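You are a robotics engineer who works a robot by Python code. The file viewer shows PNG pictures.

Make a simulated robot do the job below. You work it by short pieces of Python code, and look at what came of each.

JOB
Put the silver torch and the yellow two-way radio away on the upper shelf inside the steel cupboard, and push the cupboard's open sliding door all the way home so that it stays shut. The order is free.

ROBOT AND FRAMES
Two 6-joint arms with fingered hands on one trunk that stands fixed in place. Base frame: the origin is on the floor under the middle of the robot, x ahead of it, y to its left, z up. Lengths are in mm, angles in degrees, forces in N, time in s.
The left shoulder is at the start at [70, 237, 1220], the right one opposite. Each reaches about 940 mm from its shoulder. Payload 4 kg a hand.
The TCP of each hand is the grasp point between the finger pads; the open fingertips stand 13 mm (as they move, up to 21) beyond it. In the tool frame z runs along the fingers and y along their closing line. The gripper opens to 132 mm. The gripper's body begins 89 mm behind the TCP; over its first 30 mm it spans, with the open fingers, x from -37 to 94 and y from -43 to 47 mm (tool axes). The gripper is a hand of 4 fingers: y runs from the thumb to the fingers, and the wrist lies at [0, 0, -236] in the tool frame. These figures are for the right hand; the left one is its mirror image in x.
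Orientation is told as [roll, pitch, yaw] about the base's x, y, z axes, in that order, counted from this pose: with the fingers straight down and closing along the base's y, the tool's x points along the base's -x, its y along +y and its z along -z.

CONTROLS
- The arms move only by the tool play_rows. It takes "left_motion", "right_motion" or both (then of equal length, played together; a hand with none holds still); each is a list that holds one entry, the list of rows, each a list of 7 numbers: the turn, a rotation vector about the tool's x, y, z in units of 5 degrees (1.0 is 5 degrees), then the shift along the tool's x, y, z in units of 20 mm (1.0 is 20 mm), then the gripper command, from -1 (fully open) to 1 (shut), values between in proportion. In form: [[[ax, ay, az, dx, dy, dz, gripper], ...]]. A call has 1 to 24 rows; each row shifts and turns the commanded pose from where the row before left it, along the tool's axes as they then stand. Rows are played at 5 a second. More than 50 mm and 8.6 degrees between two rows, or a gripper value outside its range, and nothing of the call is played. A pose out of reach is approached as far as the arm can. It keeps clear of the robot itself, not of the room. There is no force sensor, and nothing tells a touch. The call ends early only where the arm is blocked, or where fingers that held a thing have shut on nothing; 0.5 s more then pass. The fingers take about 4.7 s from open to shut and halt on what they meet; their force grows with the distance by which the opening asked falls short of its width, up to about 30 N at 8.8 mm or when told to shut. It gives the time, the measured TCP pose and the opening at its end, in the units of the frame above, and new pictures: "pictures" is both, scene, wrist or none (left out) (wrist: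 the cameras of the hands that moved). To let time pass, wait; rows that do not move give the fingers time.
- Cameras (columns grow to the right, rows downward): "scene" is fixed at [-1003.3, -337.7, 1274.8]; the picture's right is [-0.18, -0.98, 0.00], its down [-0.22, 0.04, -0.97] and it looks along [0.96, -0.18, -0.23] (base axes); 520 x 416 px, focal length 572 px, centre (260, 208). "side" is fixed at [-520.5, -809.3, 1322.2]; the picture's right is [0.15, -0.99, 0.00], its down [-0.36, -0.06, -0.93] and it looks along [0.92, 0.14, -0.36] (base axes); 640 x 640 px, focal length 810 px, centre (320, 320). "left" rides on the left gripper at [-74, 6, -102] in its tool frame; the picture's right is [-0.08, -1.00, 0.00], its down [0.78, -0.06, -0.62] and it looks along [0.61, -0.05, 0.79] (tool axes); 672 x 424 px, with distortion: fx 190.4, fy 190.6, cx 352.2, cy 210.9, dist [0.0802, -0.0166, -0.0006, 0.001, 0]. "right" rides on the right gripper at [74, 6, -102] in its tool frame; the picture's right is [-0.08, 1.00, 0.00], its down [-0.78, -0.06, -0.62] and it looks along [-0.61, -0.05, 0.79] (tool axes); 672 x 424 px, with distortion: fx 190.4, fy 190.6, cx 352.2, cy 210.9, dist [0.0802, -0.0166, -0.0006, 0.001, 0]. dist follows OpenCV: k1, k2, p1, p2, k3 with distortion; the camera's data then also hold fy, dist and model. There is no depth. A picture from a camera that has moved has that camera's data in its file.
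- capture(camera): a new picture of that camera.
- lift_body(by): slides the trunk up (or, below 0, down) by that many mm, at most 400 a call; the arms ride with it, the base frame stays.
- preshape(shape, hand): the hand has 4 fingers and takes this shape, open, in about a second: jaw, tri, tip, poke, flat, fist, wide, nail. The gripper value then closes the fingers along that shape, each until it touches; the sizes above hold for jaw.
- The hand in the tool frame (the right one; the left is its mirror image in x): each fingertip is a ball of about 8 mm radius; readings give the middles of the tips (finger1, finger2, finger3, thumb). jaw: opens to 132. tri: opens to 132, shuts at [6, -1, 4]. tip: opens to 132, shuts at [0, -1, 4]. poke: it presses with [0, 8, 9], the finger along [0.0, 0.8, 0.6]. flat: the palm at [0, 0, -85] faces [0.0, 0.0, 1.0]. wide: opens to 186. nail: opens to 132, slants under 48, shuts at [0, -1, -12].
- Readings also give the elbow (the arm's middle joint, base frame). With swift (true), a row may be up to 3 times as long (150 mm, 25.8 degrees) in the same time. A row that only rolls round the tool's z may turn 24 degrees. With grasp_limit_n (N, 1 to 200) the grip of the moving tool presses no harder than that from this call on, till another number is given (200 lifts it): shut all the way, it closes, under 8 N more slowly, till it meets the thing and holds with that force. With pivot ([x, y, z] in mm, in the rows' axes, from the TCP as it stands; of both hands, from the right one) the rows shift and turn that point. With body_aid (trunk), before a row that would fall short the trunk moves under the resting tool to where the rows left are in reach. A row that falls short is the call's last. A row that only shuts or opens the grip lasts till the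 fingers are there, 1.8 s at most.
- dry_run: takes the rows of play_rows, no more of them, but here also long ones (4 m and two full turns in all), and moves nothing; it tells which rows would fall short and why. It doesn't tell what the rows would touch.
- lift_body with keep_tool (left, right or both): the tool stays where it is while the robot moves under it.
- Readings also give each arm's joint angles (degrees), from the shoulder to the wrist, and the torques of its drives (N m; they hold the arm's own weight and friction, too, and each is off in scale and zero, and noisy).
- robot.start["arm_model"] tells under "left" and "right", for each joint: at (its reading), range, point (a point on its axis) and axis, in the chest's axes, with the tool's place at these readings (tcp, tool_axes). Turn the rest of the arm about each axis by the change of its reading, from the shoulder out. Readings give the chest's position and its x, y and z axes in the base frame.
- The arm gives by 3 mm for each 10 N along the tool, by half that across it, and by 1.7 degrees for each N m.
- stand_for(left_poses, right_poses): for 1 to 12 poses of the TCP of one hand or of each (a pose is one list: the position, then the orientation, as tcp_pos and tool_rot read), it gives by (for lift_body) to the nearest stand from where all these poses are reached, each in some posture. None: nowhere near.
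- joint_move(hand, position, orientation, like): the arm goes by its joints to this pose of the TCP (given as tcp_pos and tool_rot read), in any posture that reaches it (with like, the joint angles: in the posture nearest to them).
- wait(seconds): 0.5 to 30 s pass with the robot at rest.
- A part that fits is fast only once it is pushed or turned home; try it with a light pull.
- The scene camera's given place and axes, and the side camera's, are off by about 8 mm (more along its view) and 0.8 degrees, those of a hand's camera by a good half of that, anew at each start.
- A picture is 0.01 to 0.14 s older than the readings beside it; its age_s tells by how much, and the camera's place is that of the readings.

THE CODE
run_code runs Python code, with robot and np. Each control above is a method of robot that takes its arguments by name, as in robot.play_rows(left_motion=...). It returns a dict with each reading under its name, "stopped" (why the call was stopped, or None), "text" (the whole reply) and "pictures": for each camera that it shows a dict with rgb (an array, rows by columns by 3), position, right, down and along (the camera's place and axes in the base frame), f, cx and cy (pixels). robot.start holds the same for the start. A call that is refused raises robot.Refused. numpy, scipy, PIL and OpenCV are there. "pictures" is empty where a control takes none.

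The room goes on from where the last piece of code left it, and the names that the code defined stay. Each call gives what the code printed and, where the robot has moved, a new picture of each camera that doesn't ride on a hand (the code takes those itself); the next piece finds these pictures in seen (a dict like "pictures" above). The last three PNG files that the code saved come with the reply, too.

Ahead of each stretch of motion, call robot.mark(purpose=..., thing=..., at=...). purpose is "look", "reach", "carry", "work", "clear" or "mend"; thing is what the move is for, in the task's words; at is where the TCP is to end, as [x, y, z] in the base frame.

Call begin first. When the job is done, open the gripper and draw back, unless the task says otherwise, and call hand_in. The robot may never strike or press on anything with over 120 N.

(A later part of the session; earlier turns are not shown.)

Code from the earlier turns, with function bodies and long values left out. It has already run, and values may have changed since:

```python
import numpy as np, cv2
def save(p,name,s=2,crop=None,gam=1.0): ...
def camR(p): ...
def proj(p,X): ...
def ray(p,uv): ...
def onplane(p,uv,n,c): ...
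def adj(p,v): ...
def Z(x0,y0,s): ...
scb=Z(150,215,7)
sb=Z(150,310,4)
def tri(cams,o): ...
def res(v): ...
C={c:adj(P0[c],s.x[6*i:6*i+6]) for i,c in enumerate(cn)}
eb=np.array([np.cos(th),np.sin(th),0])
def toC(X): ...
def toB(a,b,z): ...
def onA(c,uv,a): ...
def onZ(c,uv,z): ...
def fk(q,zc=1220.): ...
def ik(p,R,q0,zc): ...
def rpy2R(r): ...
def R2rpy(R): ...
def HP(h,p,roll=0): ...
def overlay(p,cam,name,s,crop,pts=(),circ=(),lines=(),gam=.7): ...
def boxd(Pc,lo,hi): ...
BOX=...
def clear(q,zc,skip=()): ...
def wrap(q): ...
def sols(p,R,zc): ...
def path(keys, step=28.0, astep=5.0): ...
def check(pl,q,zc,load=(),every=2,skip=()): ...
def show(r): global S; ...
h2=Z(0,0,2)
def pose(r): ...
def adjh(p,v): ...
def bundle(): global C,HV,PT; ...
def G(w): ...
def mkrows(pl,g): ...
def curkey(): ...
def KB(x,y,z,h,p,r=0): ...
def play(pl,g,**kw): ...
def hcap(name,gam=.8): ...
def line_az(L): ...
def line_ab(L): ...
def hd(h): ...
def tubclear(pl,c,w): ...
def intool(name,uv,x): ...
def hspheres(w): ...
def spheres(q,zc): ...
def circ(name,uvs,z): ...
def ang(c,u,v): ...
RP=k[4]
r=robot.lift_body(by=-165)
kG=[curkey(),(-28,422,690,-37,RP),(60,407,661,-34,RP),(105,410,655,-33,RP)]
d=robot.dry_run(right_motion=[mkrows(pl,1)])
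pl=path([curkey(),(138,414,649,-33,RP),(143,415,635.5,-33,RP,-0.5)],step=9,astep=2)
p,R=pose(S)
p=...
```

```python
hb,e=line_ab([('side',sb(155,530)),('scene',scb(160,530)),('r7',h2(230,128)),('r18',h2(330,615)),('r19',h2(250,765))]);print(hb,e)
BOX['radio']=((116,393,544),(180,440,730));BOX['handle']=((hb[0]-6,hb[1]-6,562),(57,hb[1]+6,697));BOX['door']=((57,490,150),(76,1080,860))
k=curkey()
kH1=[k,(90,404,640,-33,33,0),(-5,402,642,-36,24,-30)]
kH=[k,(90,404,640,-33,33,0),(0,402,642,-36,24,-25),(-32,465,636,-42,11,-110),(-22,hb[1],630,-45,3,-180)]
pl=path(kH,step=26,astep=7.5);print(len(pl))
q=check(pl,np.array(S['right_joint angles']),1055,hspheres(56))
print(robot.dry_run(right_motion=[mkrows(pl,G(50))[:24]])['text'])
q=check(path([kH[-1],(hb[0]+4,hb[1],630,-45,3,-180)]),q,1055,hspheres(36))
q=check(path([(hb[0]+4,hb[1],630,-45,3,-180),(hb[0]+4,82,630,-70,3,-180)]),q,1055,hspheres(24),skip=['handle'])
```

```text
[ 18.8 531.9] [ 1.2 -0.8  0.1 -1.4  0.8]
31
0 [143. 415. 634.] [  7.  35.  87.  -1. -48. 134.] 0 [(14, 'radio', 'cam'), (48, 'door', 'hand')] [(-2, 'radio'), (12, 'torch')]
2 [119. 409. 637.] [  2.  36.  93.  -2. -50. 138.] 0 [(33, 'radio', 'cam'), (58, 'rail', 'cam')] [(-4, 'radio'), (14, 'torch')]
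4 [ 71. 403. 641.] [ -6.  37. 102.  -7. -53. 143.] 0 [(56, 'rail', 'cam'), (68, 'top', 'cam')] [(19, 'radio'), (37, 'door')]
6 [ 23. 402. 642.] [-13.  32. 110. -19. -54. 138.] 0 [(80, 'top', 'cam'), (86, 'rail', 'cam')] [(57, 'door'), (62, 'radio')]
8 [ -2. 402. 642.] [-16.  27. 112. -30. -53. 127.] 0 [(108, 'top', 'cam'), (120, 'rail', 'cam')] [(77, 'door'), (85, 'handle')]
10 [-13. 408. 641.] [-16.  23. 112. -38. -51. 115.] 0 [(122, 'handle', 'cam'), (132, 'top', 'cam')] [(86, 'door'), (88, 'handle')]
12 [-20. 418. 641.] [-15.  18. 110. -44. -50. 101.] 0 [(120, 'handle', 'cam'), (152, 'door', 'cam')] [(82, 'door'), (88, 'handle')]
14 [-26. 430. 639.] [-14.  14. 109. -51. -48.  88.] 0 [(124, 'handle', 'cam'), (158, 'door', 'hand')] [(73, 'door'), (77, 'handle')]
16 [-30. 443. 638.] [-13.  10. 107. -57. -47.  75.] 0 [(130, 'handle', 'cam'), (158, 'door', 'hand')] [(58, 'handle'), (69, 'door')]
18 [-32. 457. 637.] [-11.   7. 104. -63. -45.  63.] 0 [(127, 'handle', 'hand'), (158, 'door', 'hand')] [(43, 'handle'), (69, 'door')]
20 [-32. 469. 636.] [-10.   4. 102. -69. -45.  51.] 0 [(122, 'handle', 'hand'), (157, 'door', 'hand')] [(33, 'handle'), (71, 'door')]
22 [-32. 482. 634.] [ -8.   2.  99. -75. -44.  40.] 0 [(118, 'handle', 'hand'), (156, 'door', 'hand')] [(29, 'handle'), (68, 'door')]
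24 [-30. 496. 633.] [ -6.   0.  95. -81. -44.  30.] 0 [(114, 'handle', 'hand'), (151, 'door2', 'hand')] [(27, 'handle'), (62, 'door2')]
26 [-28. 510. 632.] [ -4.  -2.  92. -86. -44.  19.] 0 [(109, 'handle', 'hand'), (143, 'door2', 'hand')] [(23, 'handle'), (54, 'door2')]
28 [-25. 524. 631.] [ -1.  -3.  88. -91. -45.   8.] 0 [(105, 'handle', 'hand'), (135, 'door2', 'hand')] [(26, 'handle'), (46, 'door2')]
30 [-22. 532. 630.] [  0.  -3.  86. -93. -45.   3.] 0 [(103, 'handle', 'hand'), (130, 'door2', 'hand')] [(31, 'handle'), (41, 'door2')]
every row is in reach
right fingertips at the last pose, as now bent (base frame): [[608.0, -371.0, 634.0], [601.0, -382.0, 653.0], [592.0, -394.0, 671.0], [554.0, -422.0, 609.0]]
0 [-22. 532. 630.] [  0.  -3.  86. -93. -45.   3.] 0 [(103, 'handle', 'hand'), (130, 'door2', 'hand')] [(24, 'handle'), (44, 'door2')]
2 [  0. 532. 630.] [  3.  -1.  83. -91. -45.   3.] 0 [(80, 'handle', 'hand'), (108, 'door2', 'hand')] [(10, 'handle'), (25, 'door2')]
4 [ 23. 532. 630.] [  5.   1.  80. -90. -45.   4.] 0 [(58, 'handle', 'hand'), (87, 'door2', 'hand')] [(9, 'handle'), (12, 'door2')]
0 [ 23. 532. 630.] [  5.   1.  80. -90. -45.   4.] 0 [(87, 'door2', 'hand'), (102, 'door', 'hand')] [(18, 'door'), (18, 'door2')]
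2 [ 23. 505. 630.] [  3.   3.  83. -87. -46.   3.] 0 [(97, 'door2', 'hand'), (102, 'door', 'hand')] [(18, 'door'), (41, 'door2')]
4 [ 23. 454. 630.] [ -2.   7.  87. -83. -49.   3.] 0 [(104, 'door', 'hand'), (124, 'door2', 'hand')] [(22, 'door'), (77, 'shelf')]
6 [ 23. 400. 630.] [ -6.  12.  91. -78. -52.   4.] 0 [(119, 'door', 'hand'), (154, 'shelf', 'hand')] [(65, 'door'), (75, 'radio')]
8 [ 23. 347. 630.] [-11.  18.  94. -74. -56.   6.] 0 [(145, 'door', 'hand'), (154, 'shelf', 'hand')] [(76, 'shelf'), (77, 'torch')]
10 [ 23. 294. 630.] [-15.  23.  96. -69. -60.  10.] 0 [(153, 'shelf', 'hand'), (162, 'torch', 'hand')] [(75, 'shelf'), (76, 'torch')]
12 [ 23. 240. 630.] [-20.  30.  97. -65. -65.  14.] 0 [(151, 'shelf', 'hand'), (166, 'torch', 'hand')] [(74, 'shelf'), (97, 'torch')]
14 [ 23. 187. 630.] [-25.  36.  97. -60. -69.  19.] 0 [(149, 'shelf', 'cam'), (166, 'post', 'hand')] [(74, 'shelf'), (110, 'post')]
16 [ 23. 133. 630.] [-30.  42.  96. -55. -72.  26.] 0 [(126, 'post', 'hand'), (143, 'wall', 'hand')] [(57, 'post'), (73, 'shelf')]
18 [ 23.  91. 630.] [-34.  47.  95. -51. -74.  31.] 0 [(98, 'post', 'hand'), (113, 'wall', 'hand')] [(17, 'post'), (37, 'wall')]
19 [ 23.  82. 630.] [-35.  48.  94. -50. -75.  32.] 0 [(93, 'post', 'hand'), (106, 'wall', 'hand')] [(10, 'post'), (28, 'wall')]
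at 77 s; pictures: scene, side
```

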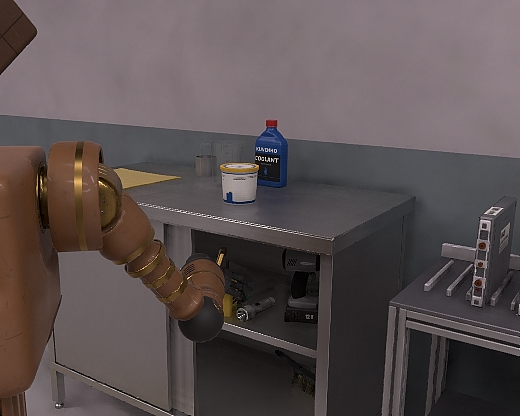

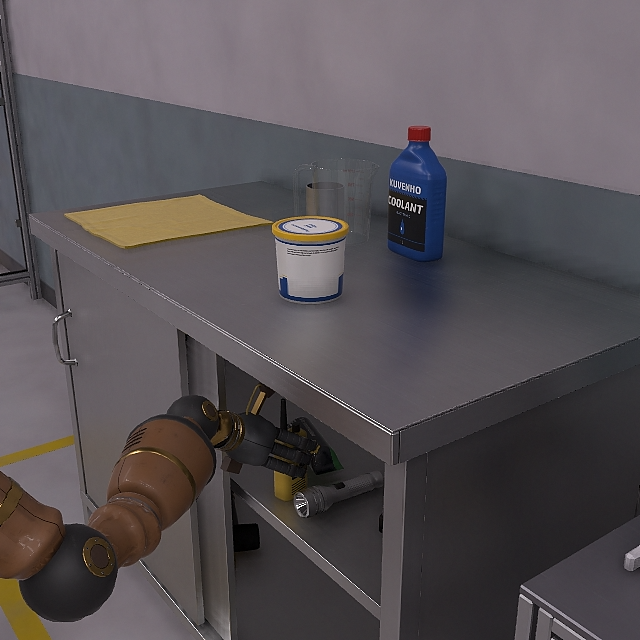

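```python
pl=path([curkey(),(90,404,640,-33,33,0),(5,402,642,-36,25,-22)],step=26,astep=7.5)
if play(pl,G(58)):
    robot.mark(purpose='reach',thing="cupboard's sliding door (handle)",at=toB(hb[0]+3,hb[1],630).tolist())
    pl=path([curkey(),(-32,462,636,-42,11,-105),(-18,hb[1],630,-45,3,-180)],step=26,astep=8.1);print(len(pl))
    d=robot.dry_run(right_motion=[mkrows(pl,G(38))[:24]]);print(d['text'])
    if 'every row is in reach' in d['text']:
        play(pl,G(38));hcap('r21',.6)
        save(robot.capture(camera='side')['pictures']['side'],'o.png',5,(140,350,400,550),.5)
```

```text
t 78.9 stop None tcp [ 532.9 -490.7  641.5] C [  4.6 400.9 641.5] rot [39.1, 56.8, -171.7] w 57.3 q [-14.9, 29.2, 0.0, 111.7, -26.1, -53.7, 131.1] chest [-0.8, 0.4, 1055.2] tq [6.67, 9.88, -0.15, 8.81, -0.75, 0.31, 0.07]
  err [-1.1 -0.5 -0.5] [-0.2  0.3  0.3] tips [[23.2, 36.7, 5.3], [0.7, 37.8, 4.7], [-22.8, 36.0, 4.8], [0.5, -37.9, 3.1]]
23
every row is in reach
right fingertips at the last pose, as now bent (base frame): [[639.0, -359.0, 607.0], [640.0, -359.0, 630.0], [640.0, -361.0, 653.0], [587.0, -412.0, 629.0]]
t 83.7 stop None tcp [ 611.6 -381.5  628.4] C [-17.  533.7 628.4] rot [-1.0, -87.2, -44.3] w 38.4 q [0.7, -3.1, 0.0, 85.0, -93.1, -45.4, 3.0] chest [-0.6, 0.6, 1055.2] tq [11.23, 0.97, -0.05, 10.0, -0.77, -0.14, 0.13]
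  err [ 1.9  0.6 -1.6] [-0.2 -0.1 -0.3] tips [[22.7, 26.6, 5.1], [0.0, 27.7, 5.1], [-23.8, 26.7, 4.7], [0.1, -28.6, 2.7]]
at 84 s; pictures: scene, side, r21.png, o.png
```

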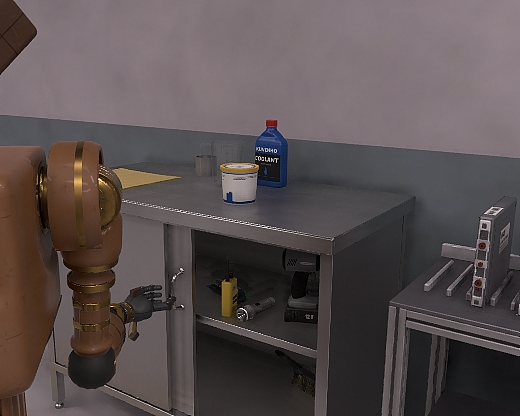

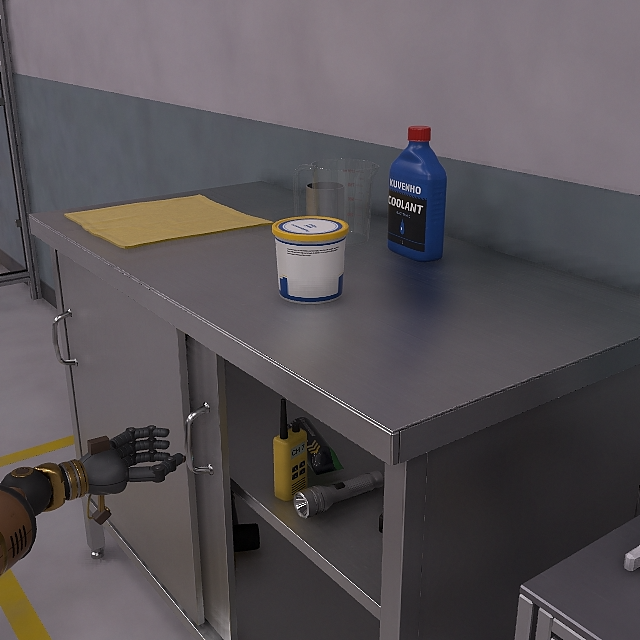

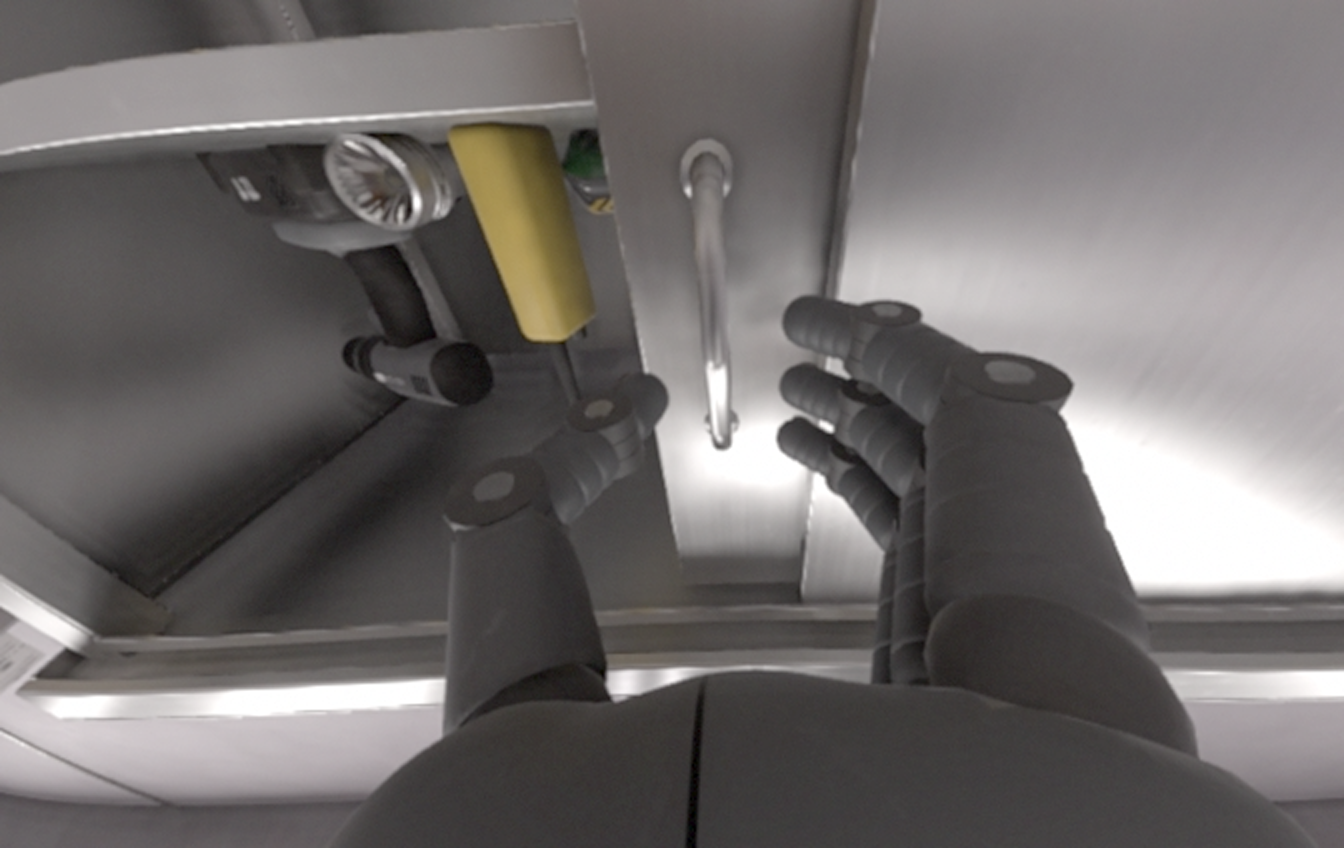

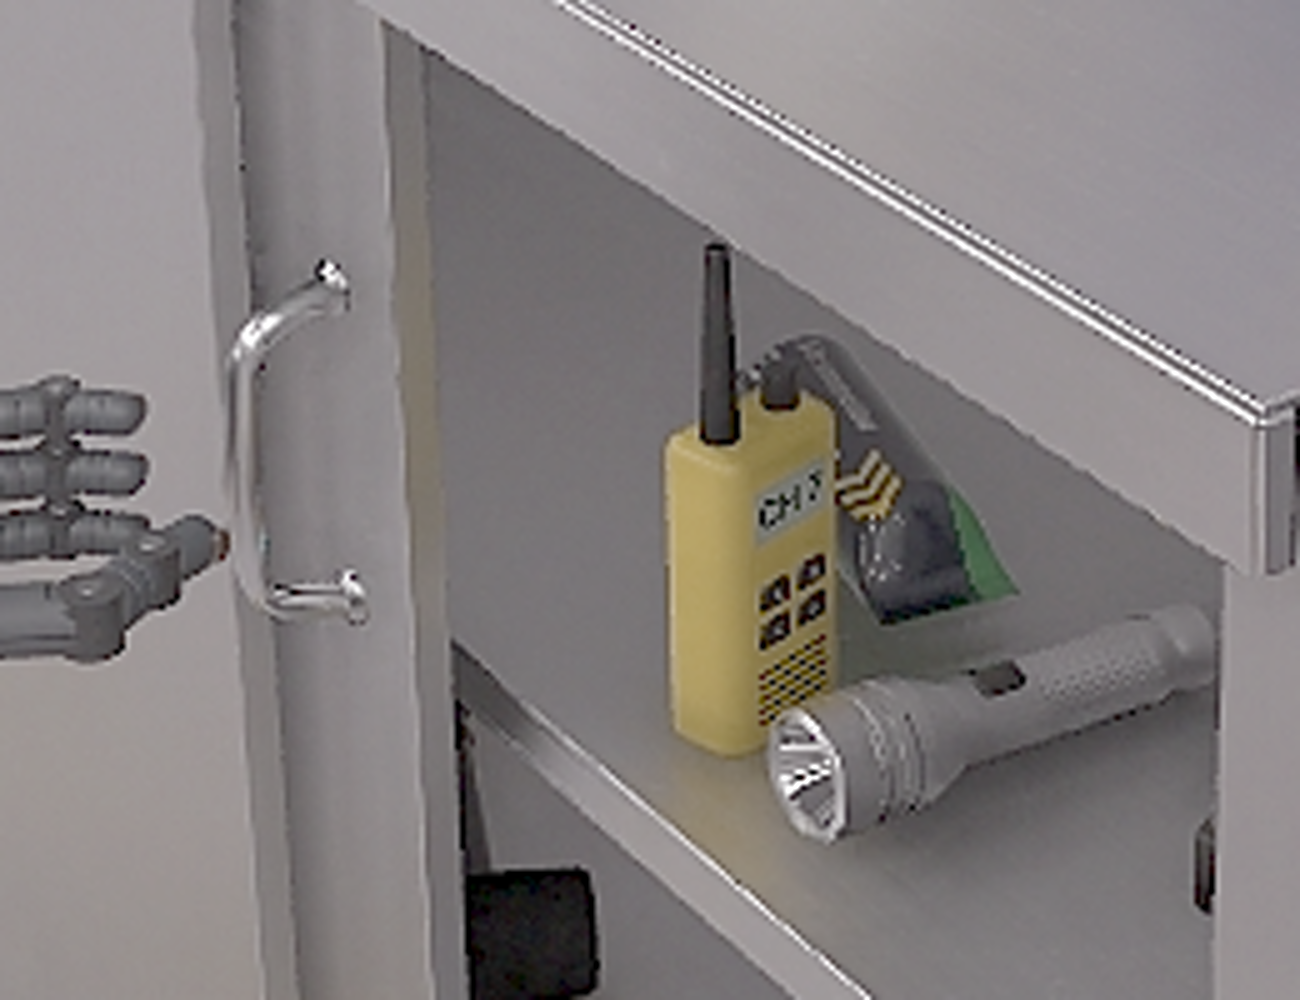

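```python
print(onA(C['r21'],h2(712,290),19),onA(C['r21'],h2(707,170),57),onA(C['r21'],h2(845,200),36),onA(C['r21'],h2(615,200),57))
pl=path([curkey(),(25,532,629,-45,1.5,-180)],step=14)
kk=curkey();print(kk)
k0=kk[:5]+((kk[5]-360) if kk[5]>0 else kk[5],)
pl=path([k0,(25,532,629,-45,1.5,-180)],step=14);print(len(pl))
if play(pl,G(30)):
    p=pose(S);play([p,p],1)
hcap('r22',.6);save(robot.capture(camera='side')['pictures']['side'],'o.png',5,(100,350,360,550),.5)
```

```text
[ 19.  528.9 604.8] [ 57.  529.3 570.8] [ 36.  577.7 583.1] [ 57.  491.2 577.8]
(np.float64(-17.032720211124857), np.float64(533.7081098863055), np.float64(628.4), np.float64(-45.30119504651243), np.float64(2.7995732067054546), np.float64(179.9510943354647))
7
t 85.3 stop None tcp [ 639.5 -412.3  630.6] C [ 24.5 531.7 630.6] rot [5.7, -88.3, -50.4] w 28.7 q [5.2, 1.2, 0.0, 79.4, -91.9, -44.5, 6.2] chest [-0.6, 0.6, 1055.2] tq [12.12, 2.26, -0.27, 10.23, -0.61, -0.09, 0.1]
  err [-0.6  0.1  1.6] [0.3 0.  0.3] tips [[22.7, 23.2, 4.8], [0.4, 22.8, 5.4], [-23.1, 23.3, 5.2], [-0.1, -24.3, 4.5]]
t 86.8 stop None tcp [ 640.7 -413.3  630. ] C [ 26.  531.8 630. ] rot [7.8, -88.3, -52.4] w 0.0 q [5.4, 1.3, 0.0, 79.1, -92.0, -44.4, 6.4] chest [-1.0, -0.0, 1055.2] tq [12.54, -0.32, -0.14, 9.82, -0.72, 0.67, 0.08]
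  err [ 1.2 -1.  -0.6] [ 0.  -0.   0.1] tips [[23.4, 4.3, 5.1], [-0.2, 6.3, 5.2], [-23.5, 3.6, 4.1], [0.2, -7.4, 3.5]]
at 87 s; pictures: scene, side, r22.png, o.png
```

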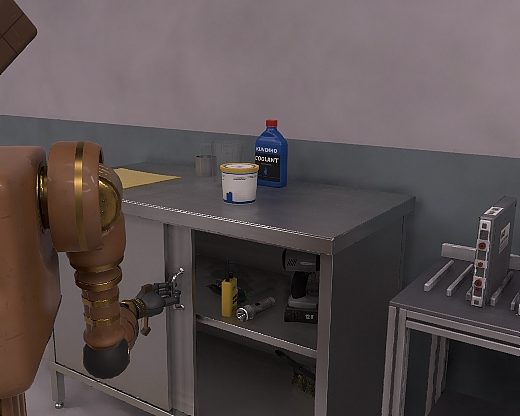

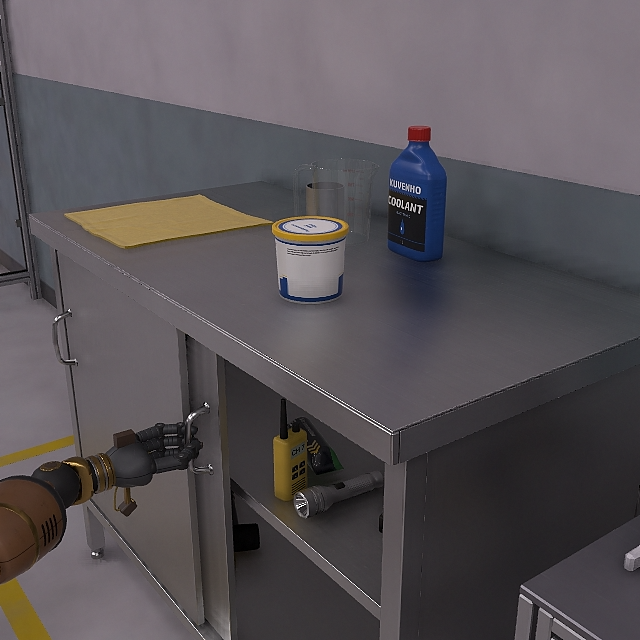

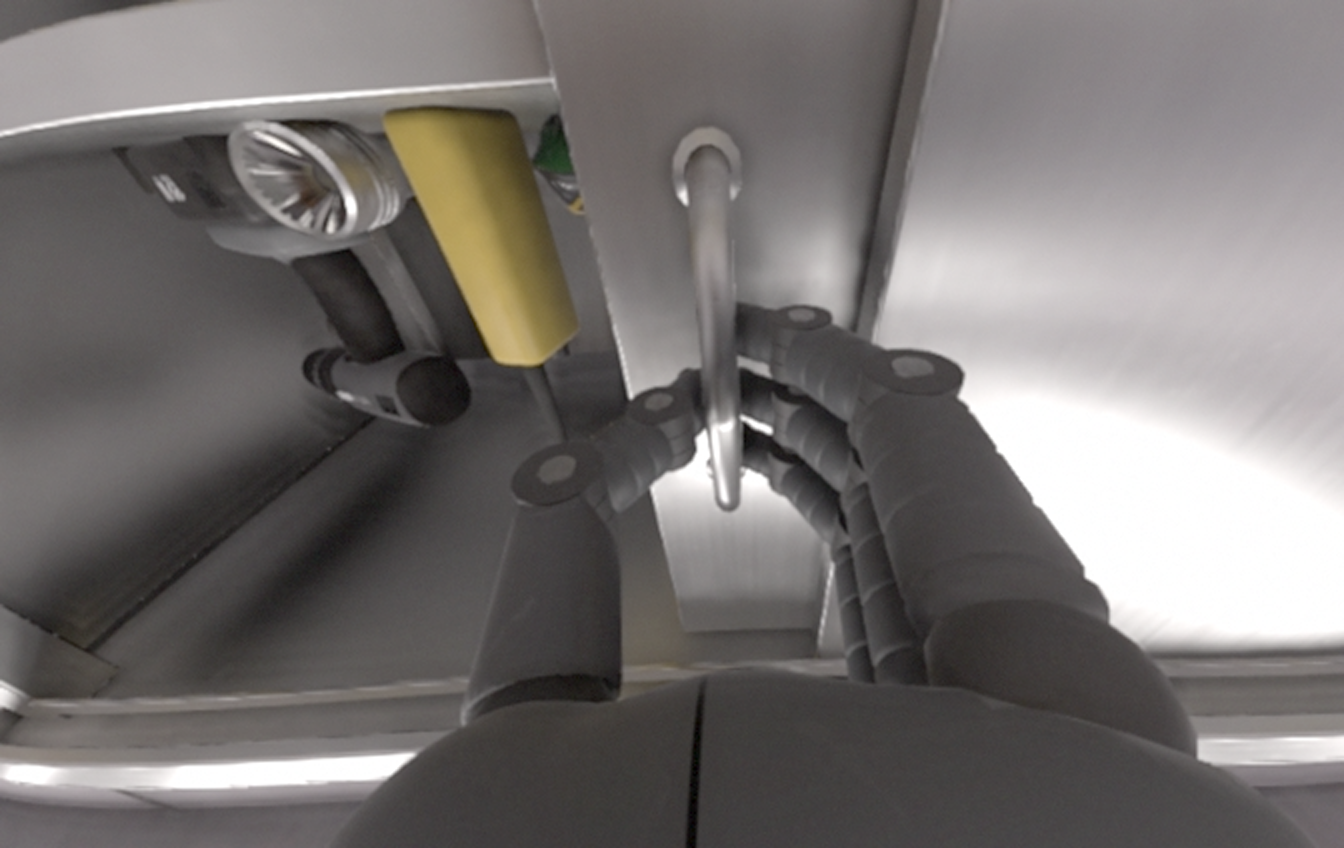

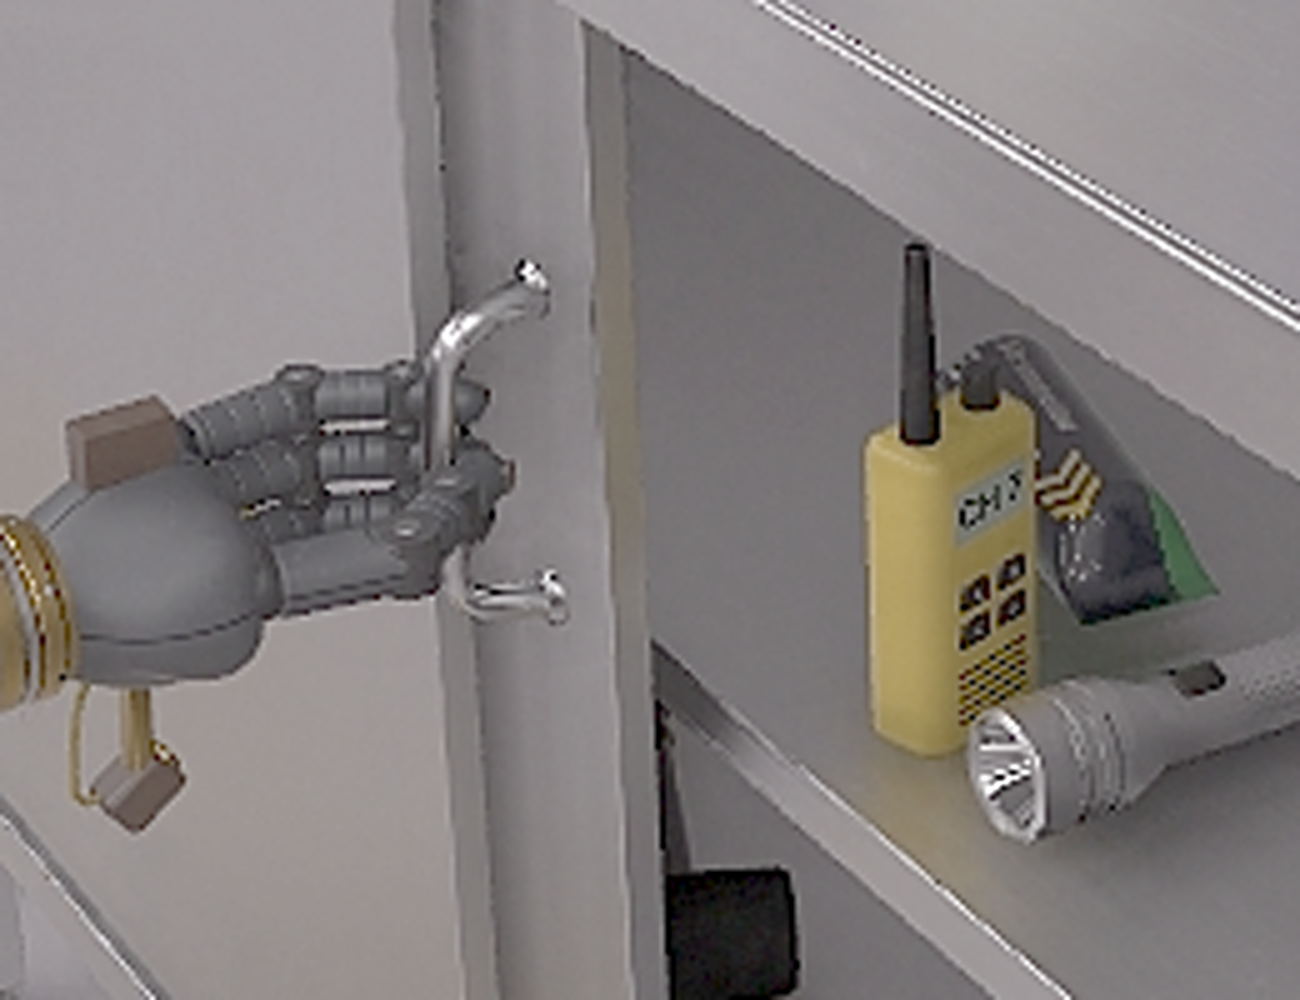

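```python
_ck=curkey
def curkey():
    k=_ck();return k[:5]+((k[5]-360) if k[5]>90 else k[5],)
robot.mark(purpose='work',thing="cupboard's sliding door",at=toB(26,78,630).tolist())
pl=path([curkey(),(26,120,630,-68,1.5,-180)],step=21);print(len(pl))
d=robot.dry_run(right_motion=[mkrows(pl,1)[:24]]);print(d['text'])
if 'every row is in reach' in d['text']:
    play(pl,1);hcap('r23',.6);save(robot.capture(camera='side')['pictures']['side'],'o.png',4,(160,380,460,640),.6)
```

```text
23
every row is in reach
right fingertips at the last pose, as now bent (base frame): [[353.0, -706.0, 607.0], [355.0, -706.0, 630.0], [353.0, -706.0, 653.0], [341.0, -709.0, 630.0]]
t 91.6 stop None tcp [ 349.9 -706.5  631.1] C [ 27.9 118.9 631.1] rot [9.6, -88.6, -77.5] w 0.0 q [-30.0, 43.3, 0.0, 94.1, -55.8, -72.5, 28.2] chest [1.5, -0.4, 1055.1] tq [-0.44, 11.62, -0.01, 6.26, -0.82, -2.12, -0.03]
  err [ 0.5 -2.1  1.1] [-0.  -0.3  0.1] tips [[23.1, 1.3, 3.8], [0.1, 8.2, 6.4], [-22.3, 1.1, 3.2], [-0.2, -2.5, 1.1]]
at 92 s; pictures: scene, side, r23.png, o.png
```

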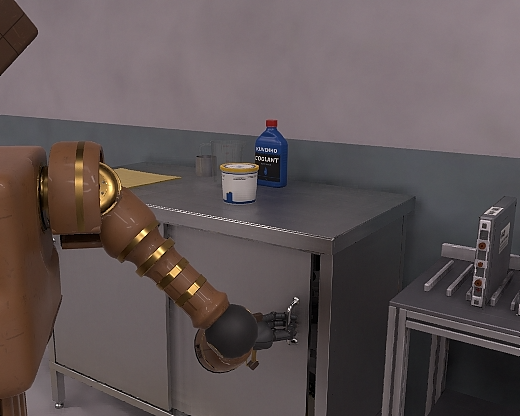

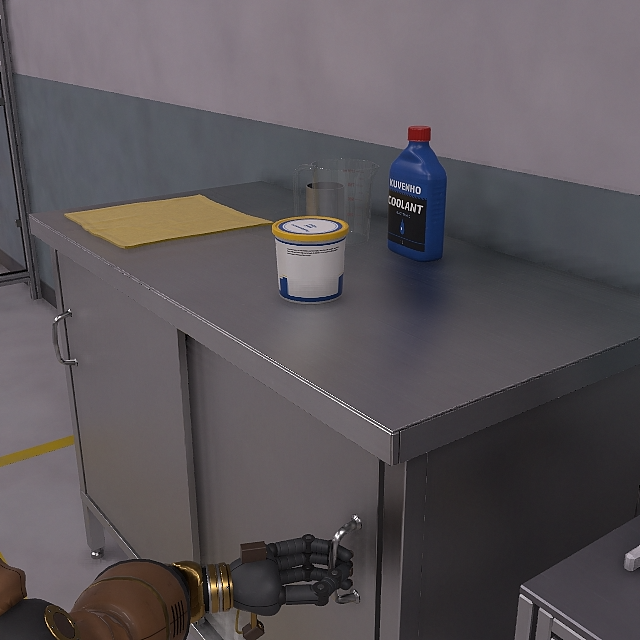

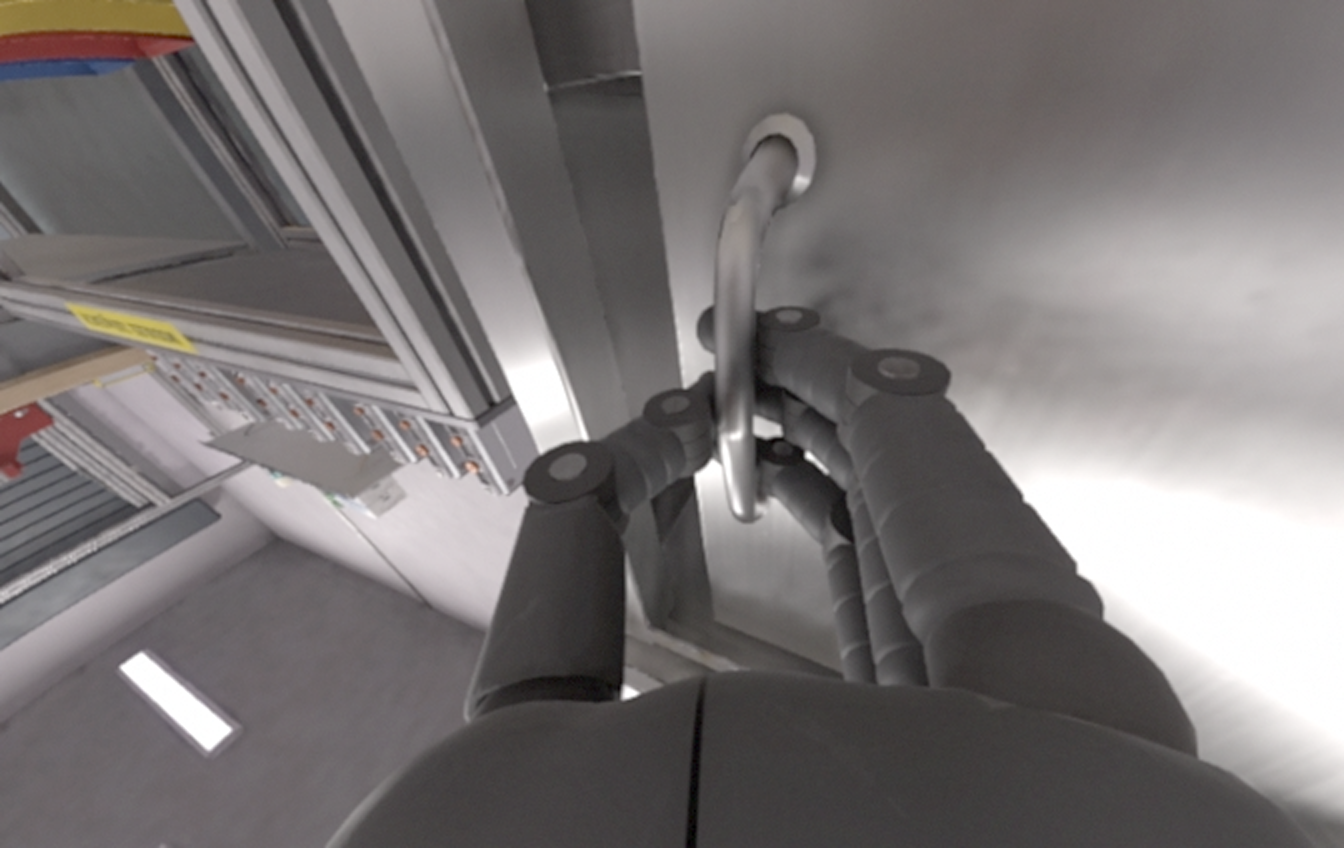

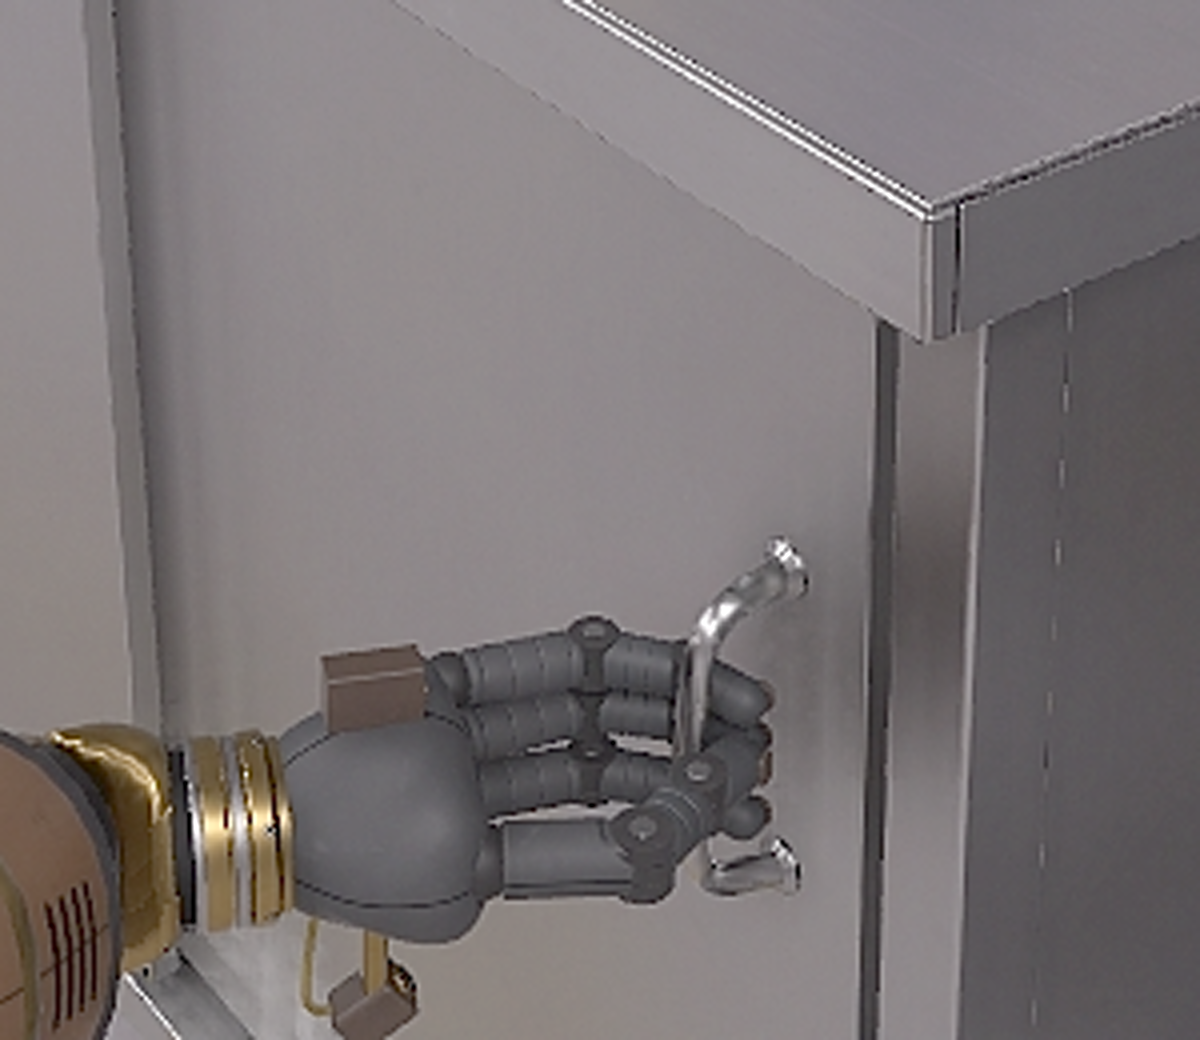

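```python
de=onA(C['r23'],h2(660,190),57);hbs=onA(C['r23'],h2(779,158),57);po=onA(C['r23'],h2(497,190),31);print(de,hbs,po,onA(C['side'],(160+790/4,380+566/4),57))
gap=de[1]-46.5;print('gap',gap)
k=curkey()
pl=path([k,(26,k[1]-gap,630,-68,1.5,-180)],step=8)
play(pl,1);hcap('r24',.6);save(robot.capture(camera='side')['pictures']['side'],'o.png',4,(160,380,460,640),.6)
```

```text
[ 57.   87.3 577.3] [ 57.  125.6 571.6] [ 31.   46.4 573.3] [ 57.  126.9 690.4]
gap 40.78026847186966
t 93.5 stop None tcp [ 323.5 -733.   630.2] C [ 28.   81.5 630.2] rot [6.3, -88.6, -74.1] w 0.0 q [-35.1, 48.3, 0.0, 93.0, -52.9, -72.9, 34.5] chest [1.4, -0.5, 1055.0] tq [-4.45, 9.32, 0.1, 2.55, 0.63, -2.48, -0.02]
  err [3.8 1.  0.2] [-0.  -0.2  0.2] tips [[23.1, 1.3, 3.8], [0.2, 9.1, 5.5], [-22.3, 1.1, 3.2], [-0.3, -0.9, 0.0]]
at 94 s; pictures: scene, side, r24.png, o.png
```

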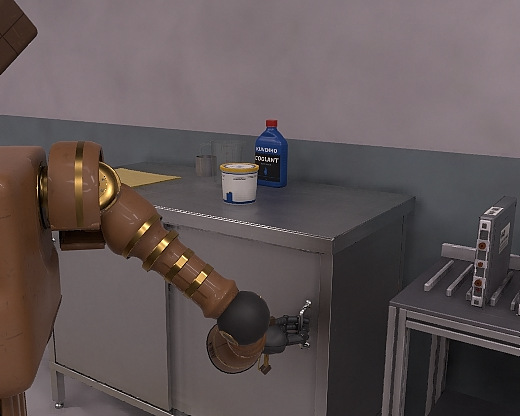

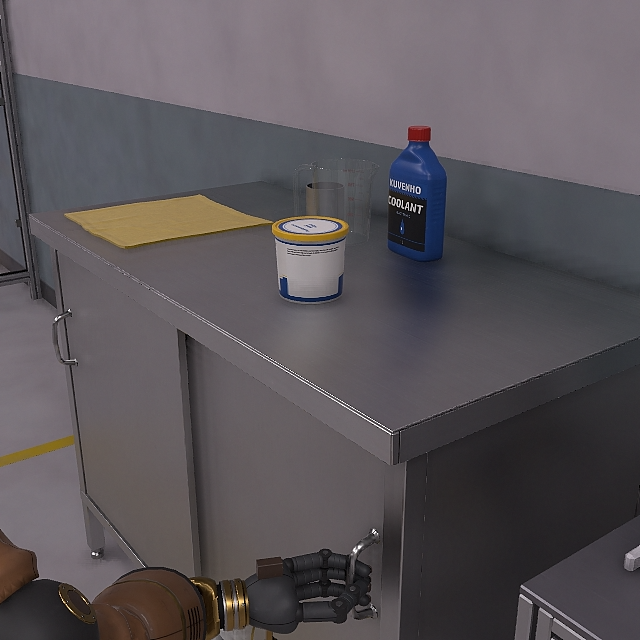

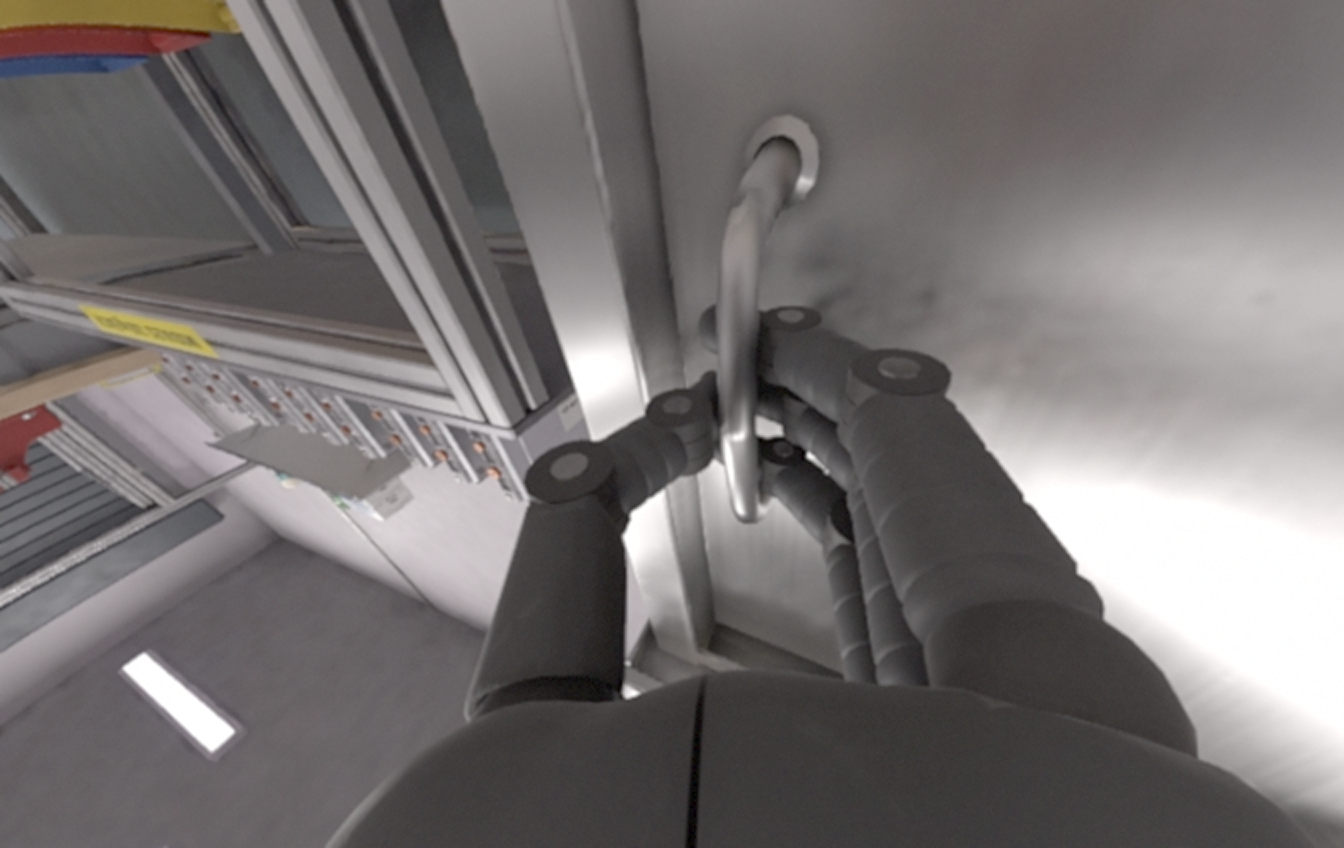

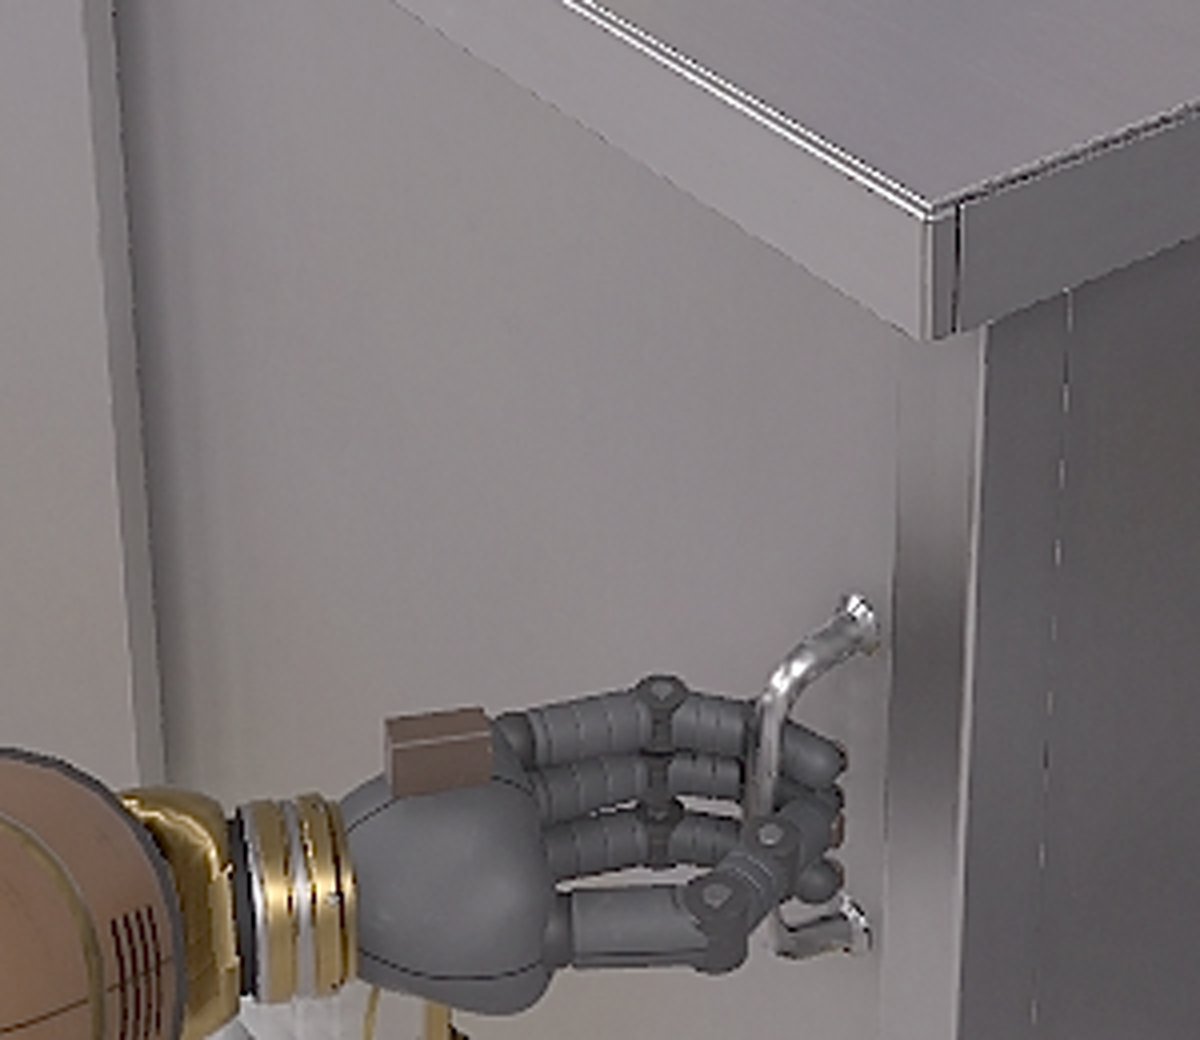

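```python
print(onA(C['r24'],h2(783,160),57),onA(C['r24'],h2(662,190),57),onA(C['side'],(160+862/4,380+622/4),57))
sideA=robot.capture(camera='side')['pictures']['side']
p,R=pose(S)
play([(p-eb*d,R) for d in (0,2,4,6)],1);hcap('r25',.6)
sideB=robot.capture(camera='side')['pictures']['side']
save(np.hstack([sideA['rgb'][510:630,330:410],sideB['rgb'][510:630,330:410]]),'o.png',8,gam=.6)
```

```text
[ 57.   90.  570.4] [ 57.   51.3 575.6] [ 57.   90.4 689.9]
t 94.6 stop None tcp [ 321.4 -735.1  631.5] C [ 28.   78.5 631.5] rot [5.6, -88.4, -73.5] w 0.0 q [-35.7, 48.9, 0.0, 93.0, -52.5, -73.1, 35.2] chest [1.5, 0.2, 1053.8] tq [-6.16, 7.57, -0.1, 0.38, 1.06, -4.46, -0.04]
  err [2.1 2.1 1.3] [ 0.2  0.1 -0.1] tips [[23.4, 1.8, 5.3], [1.0, 11.2, 6.1], [-23.4, 2.6, 3.5], [-0.7, 1.6, -0.1]]
at 95 s; pictures: scene, side, r25.png, o.png
```

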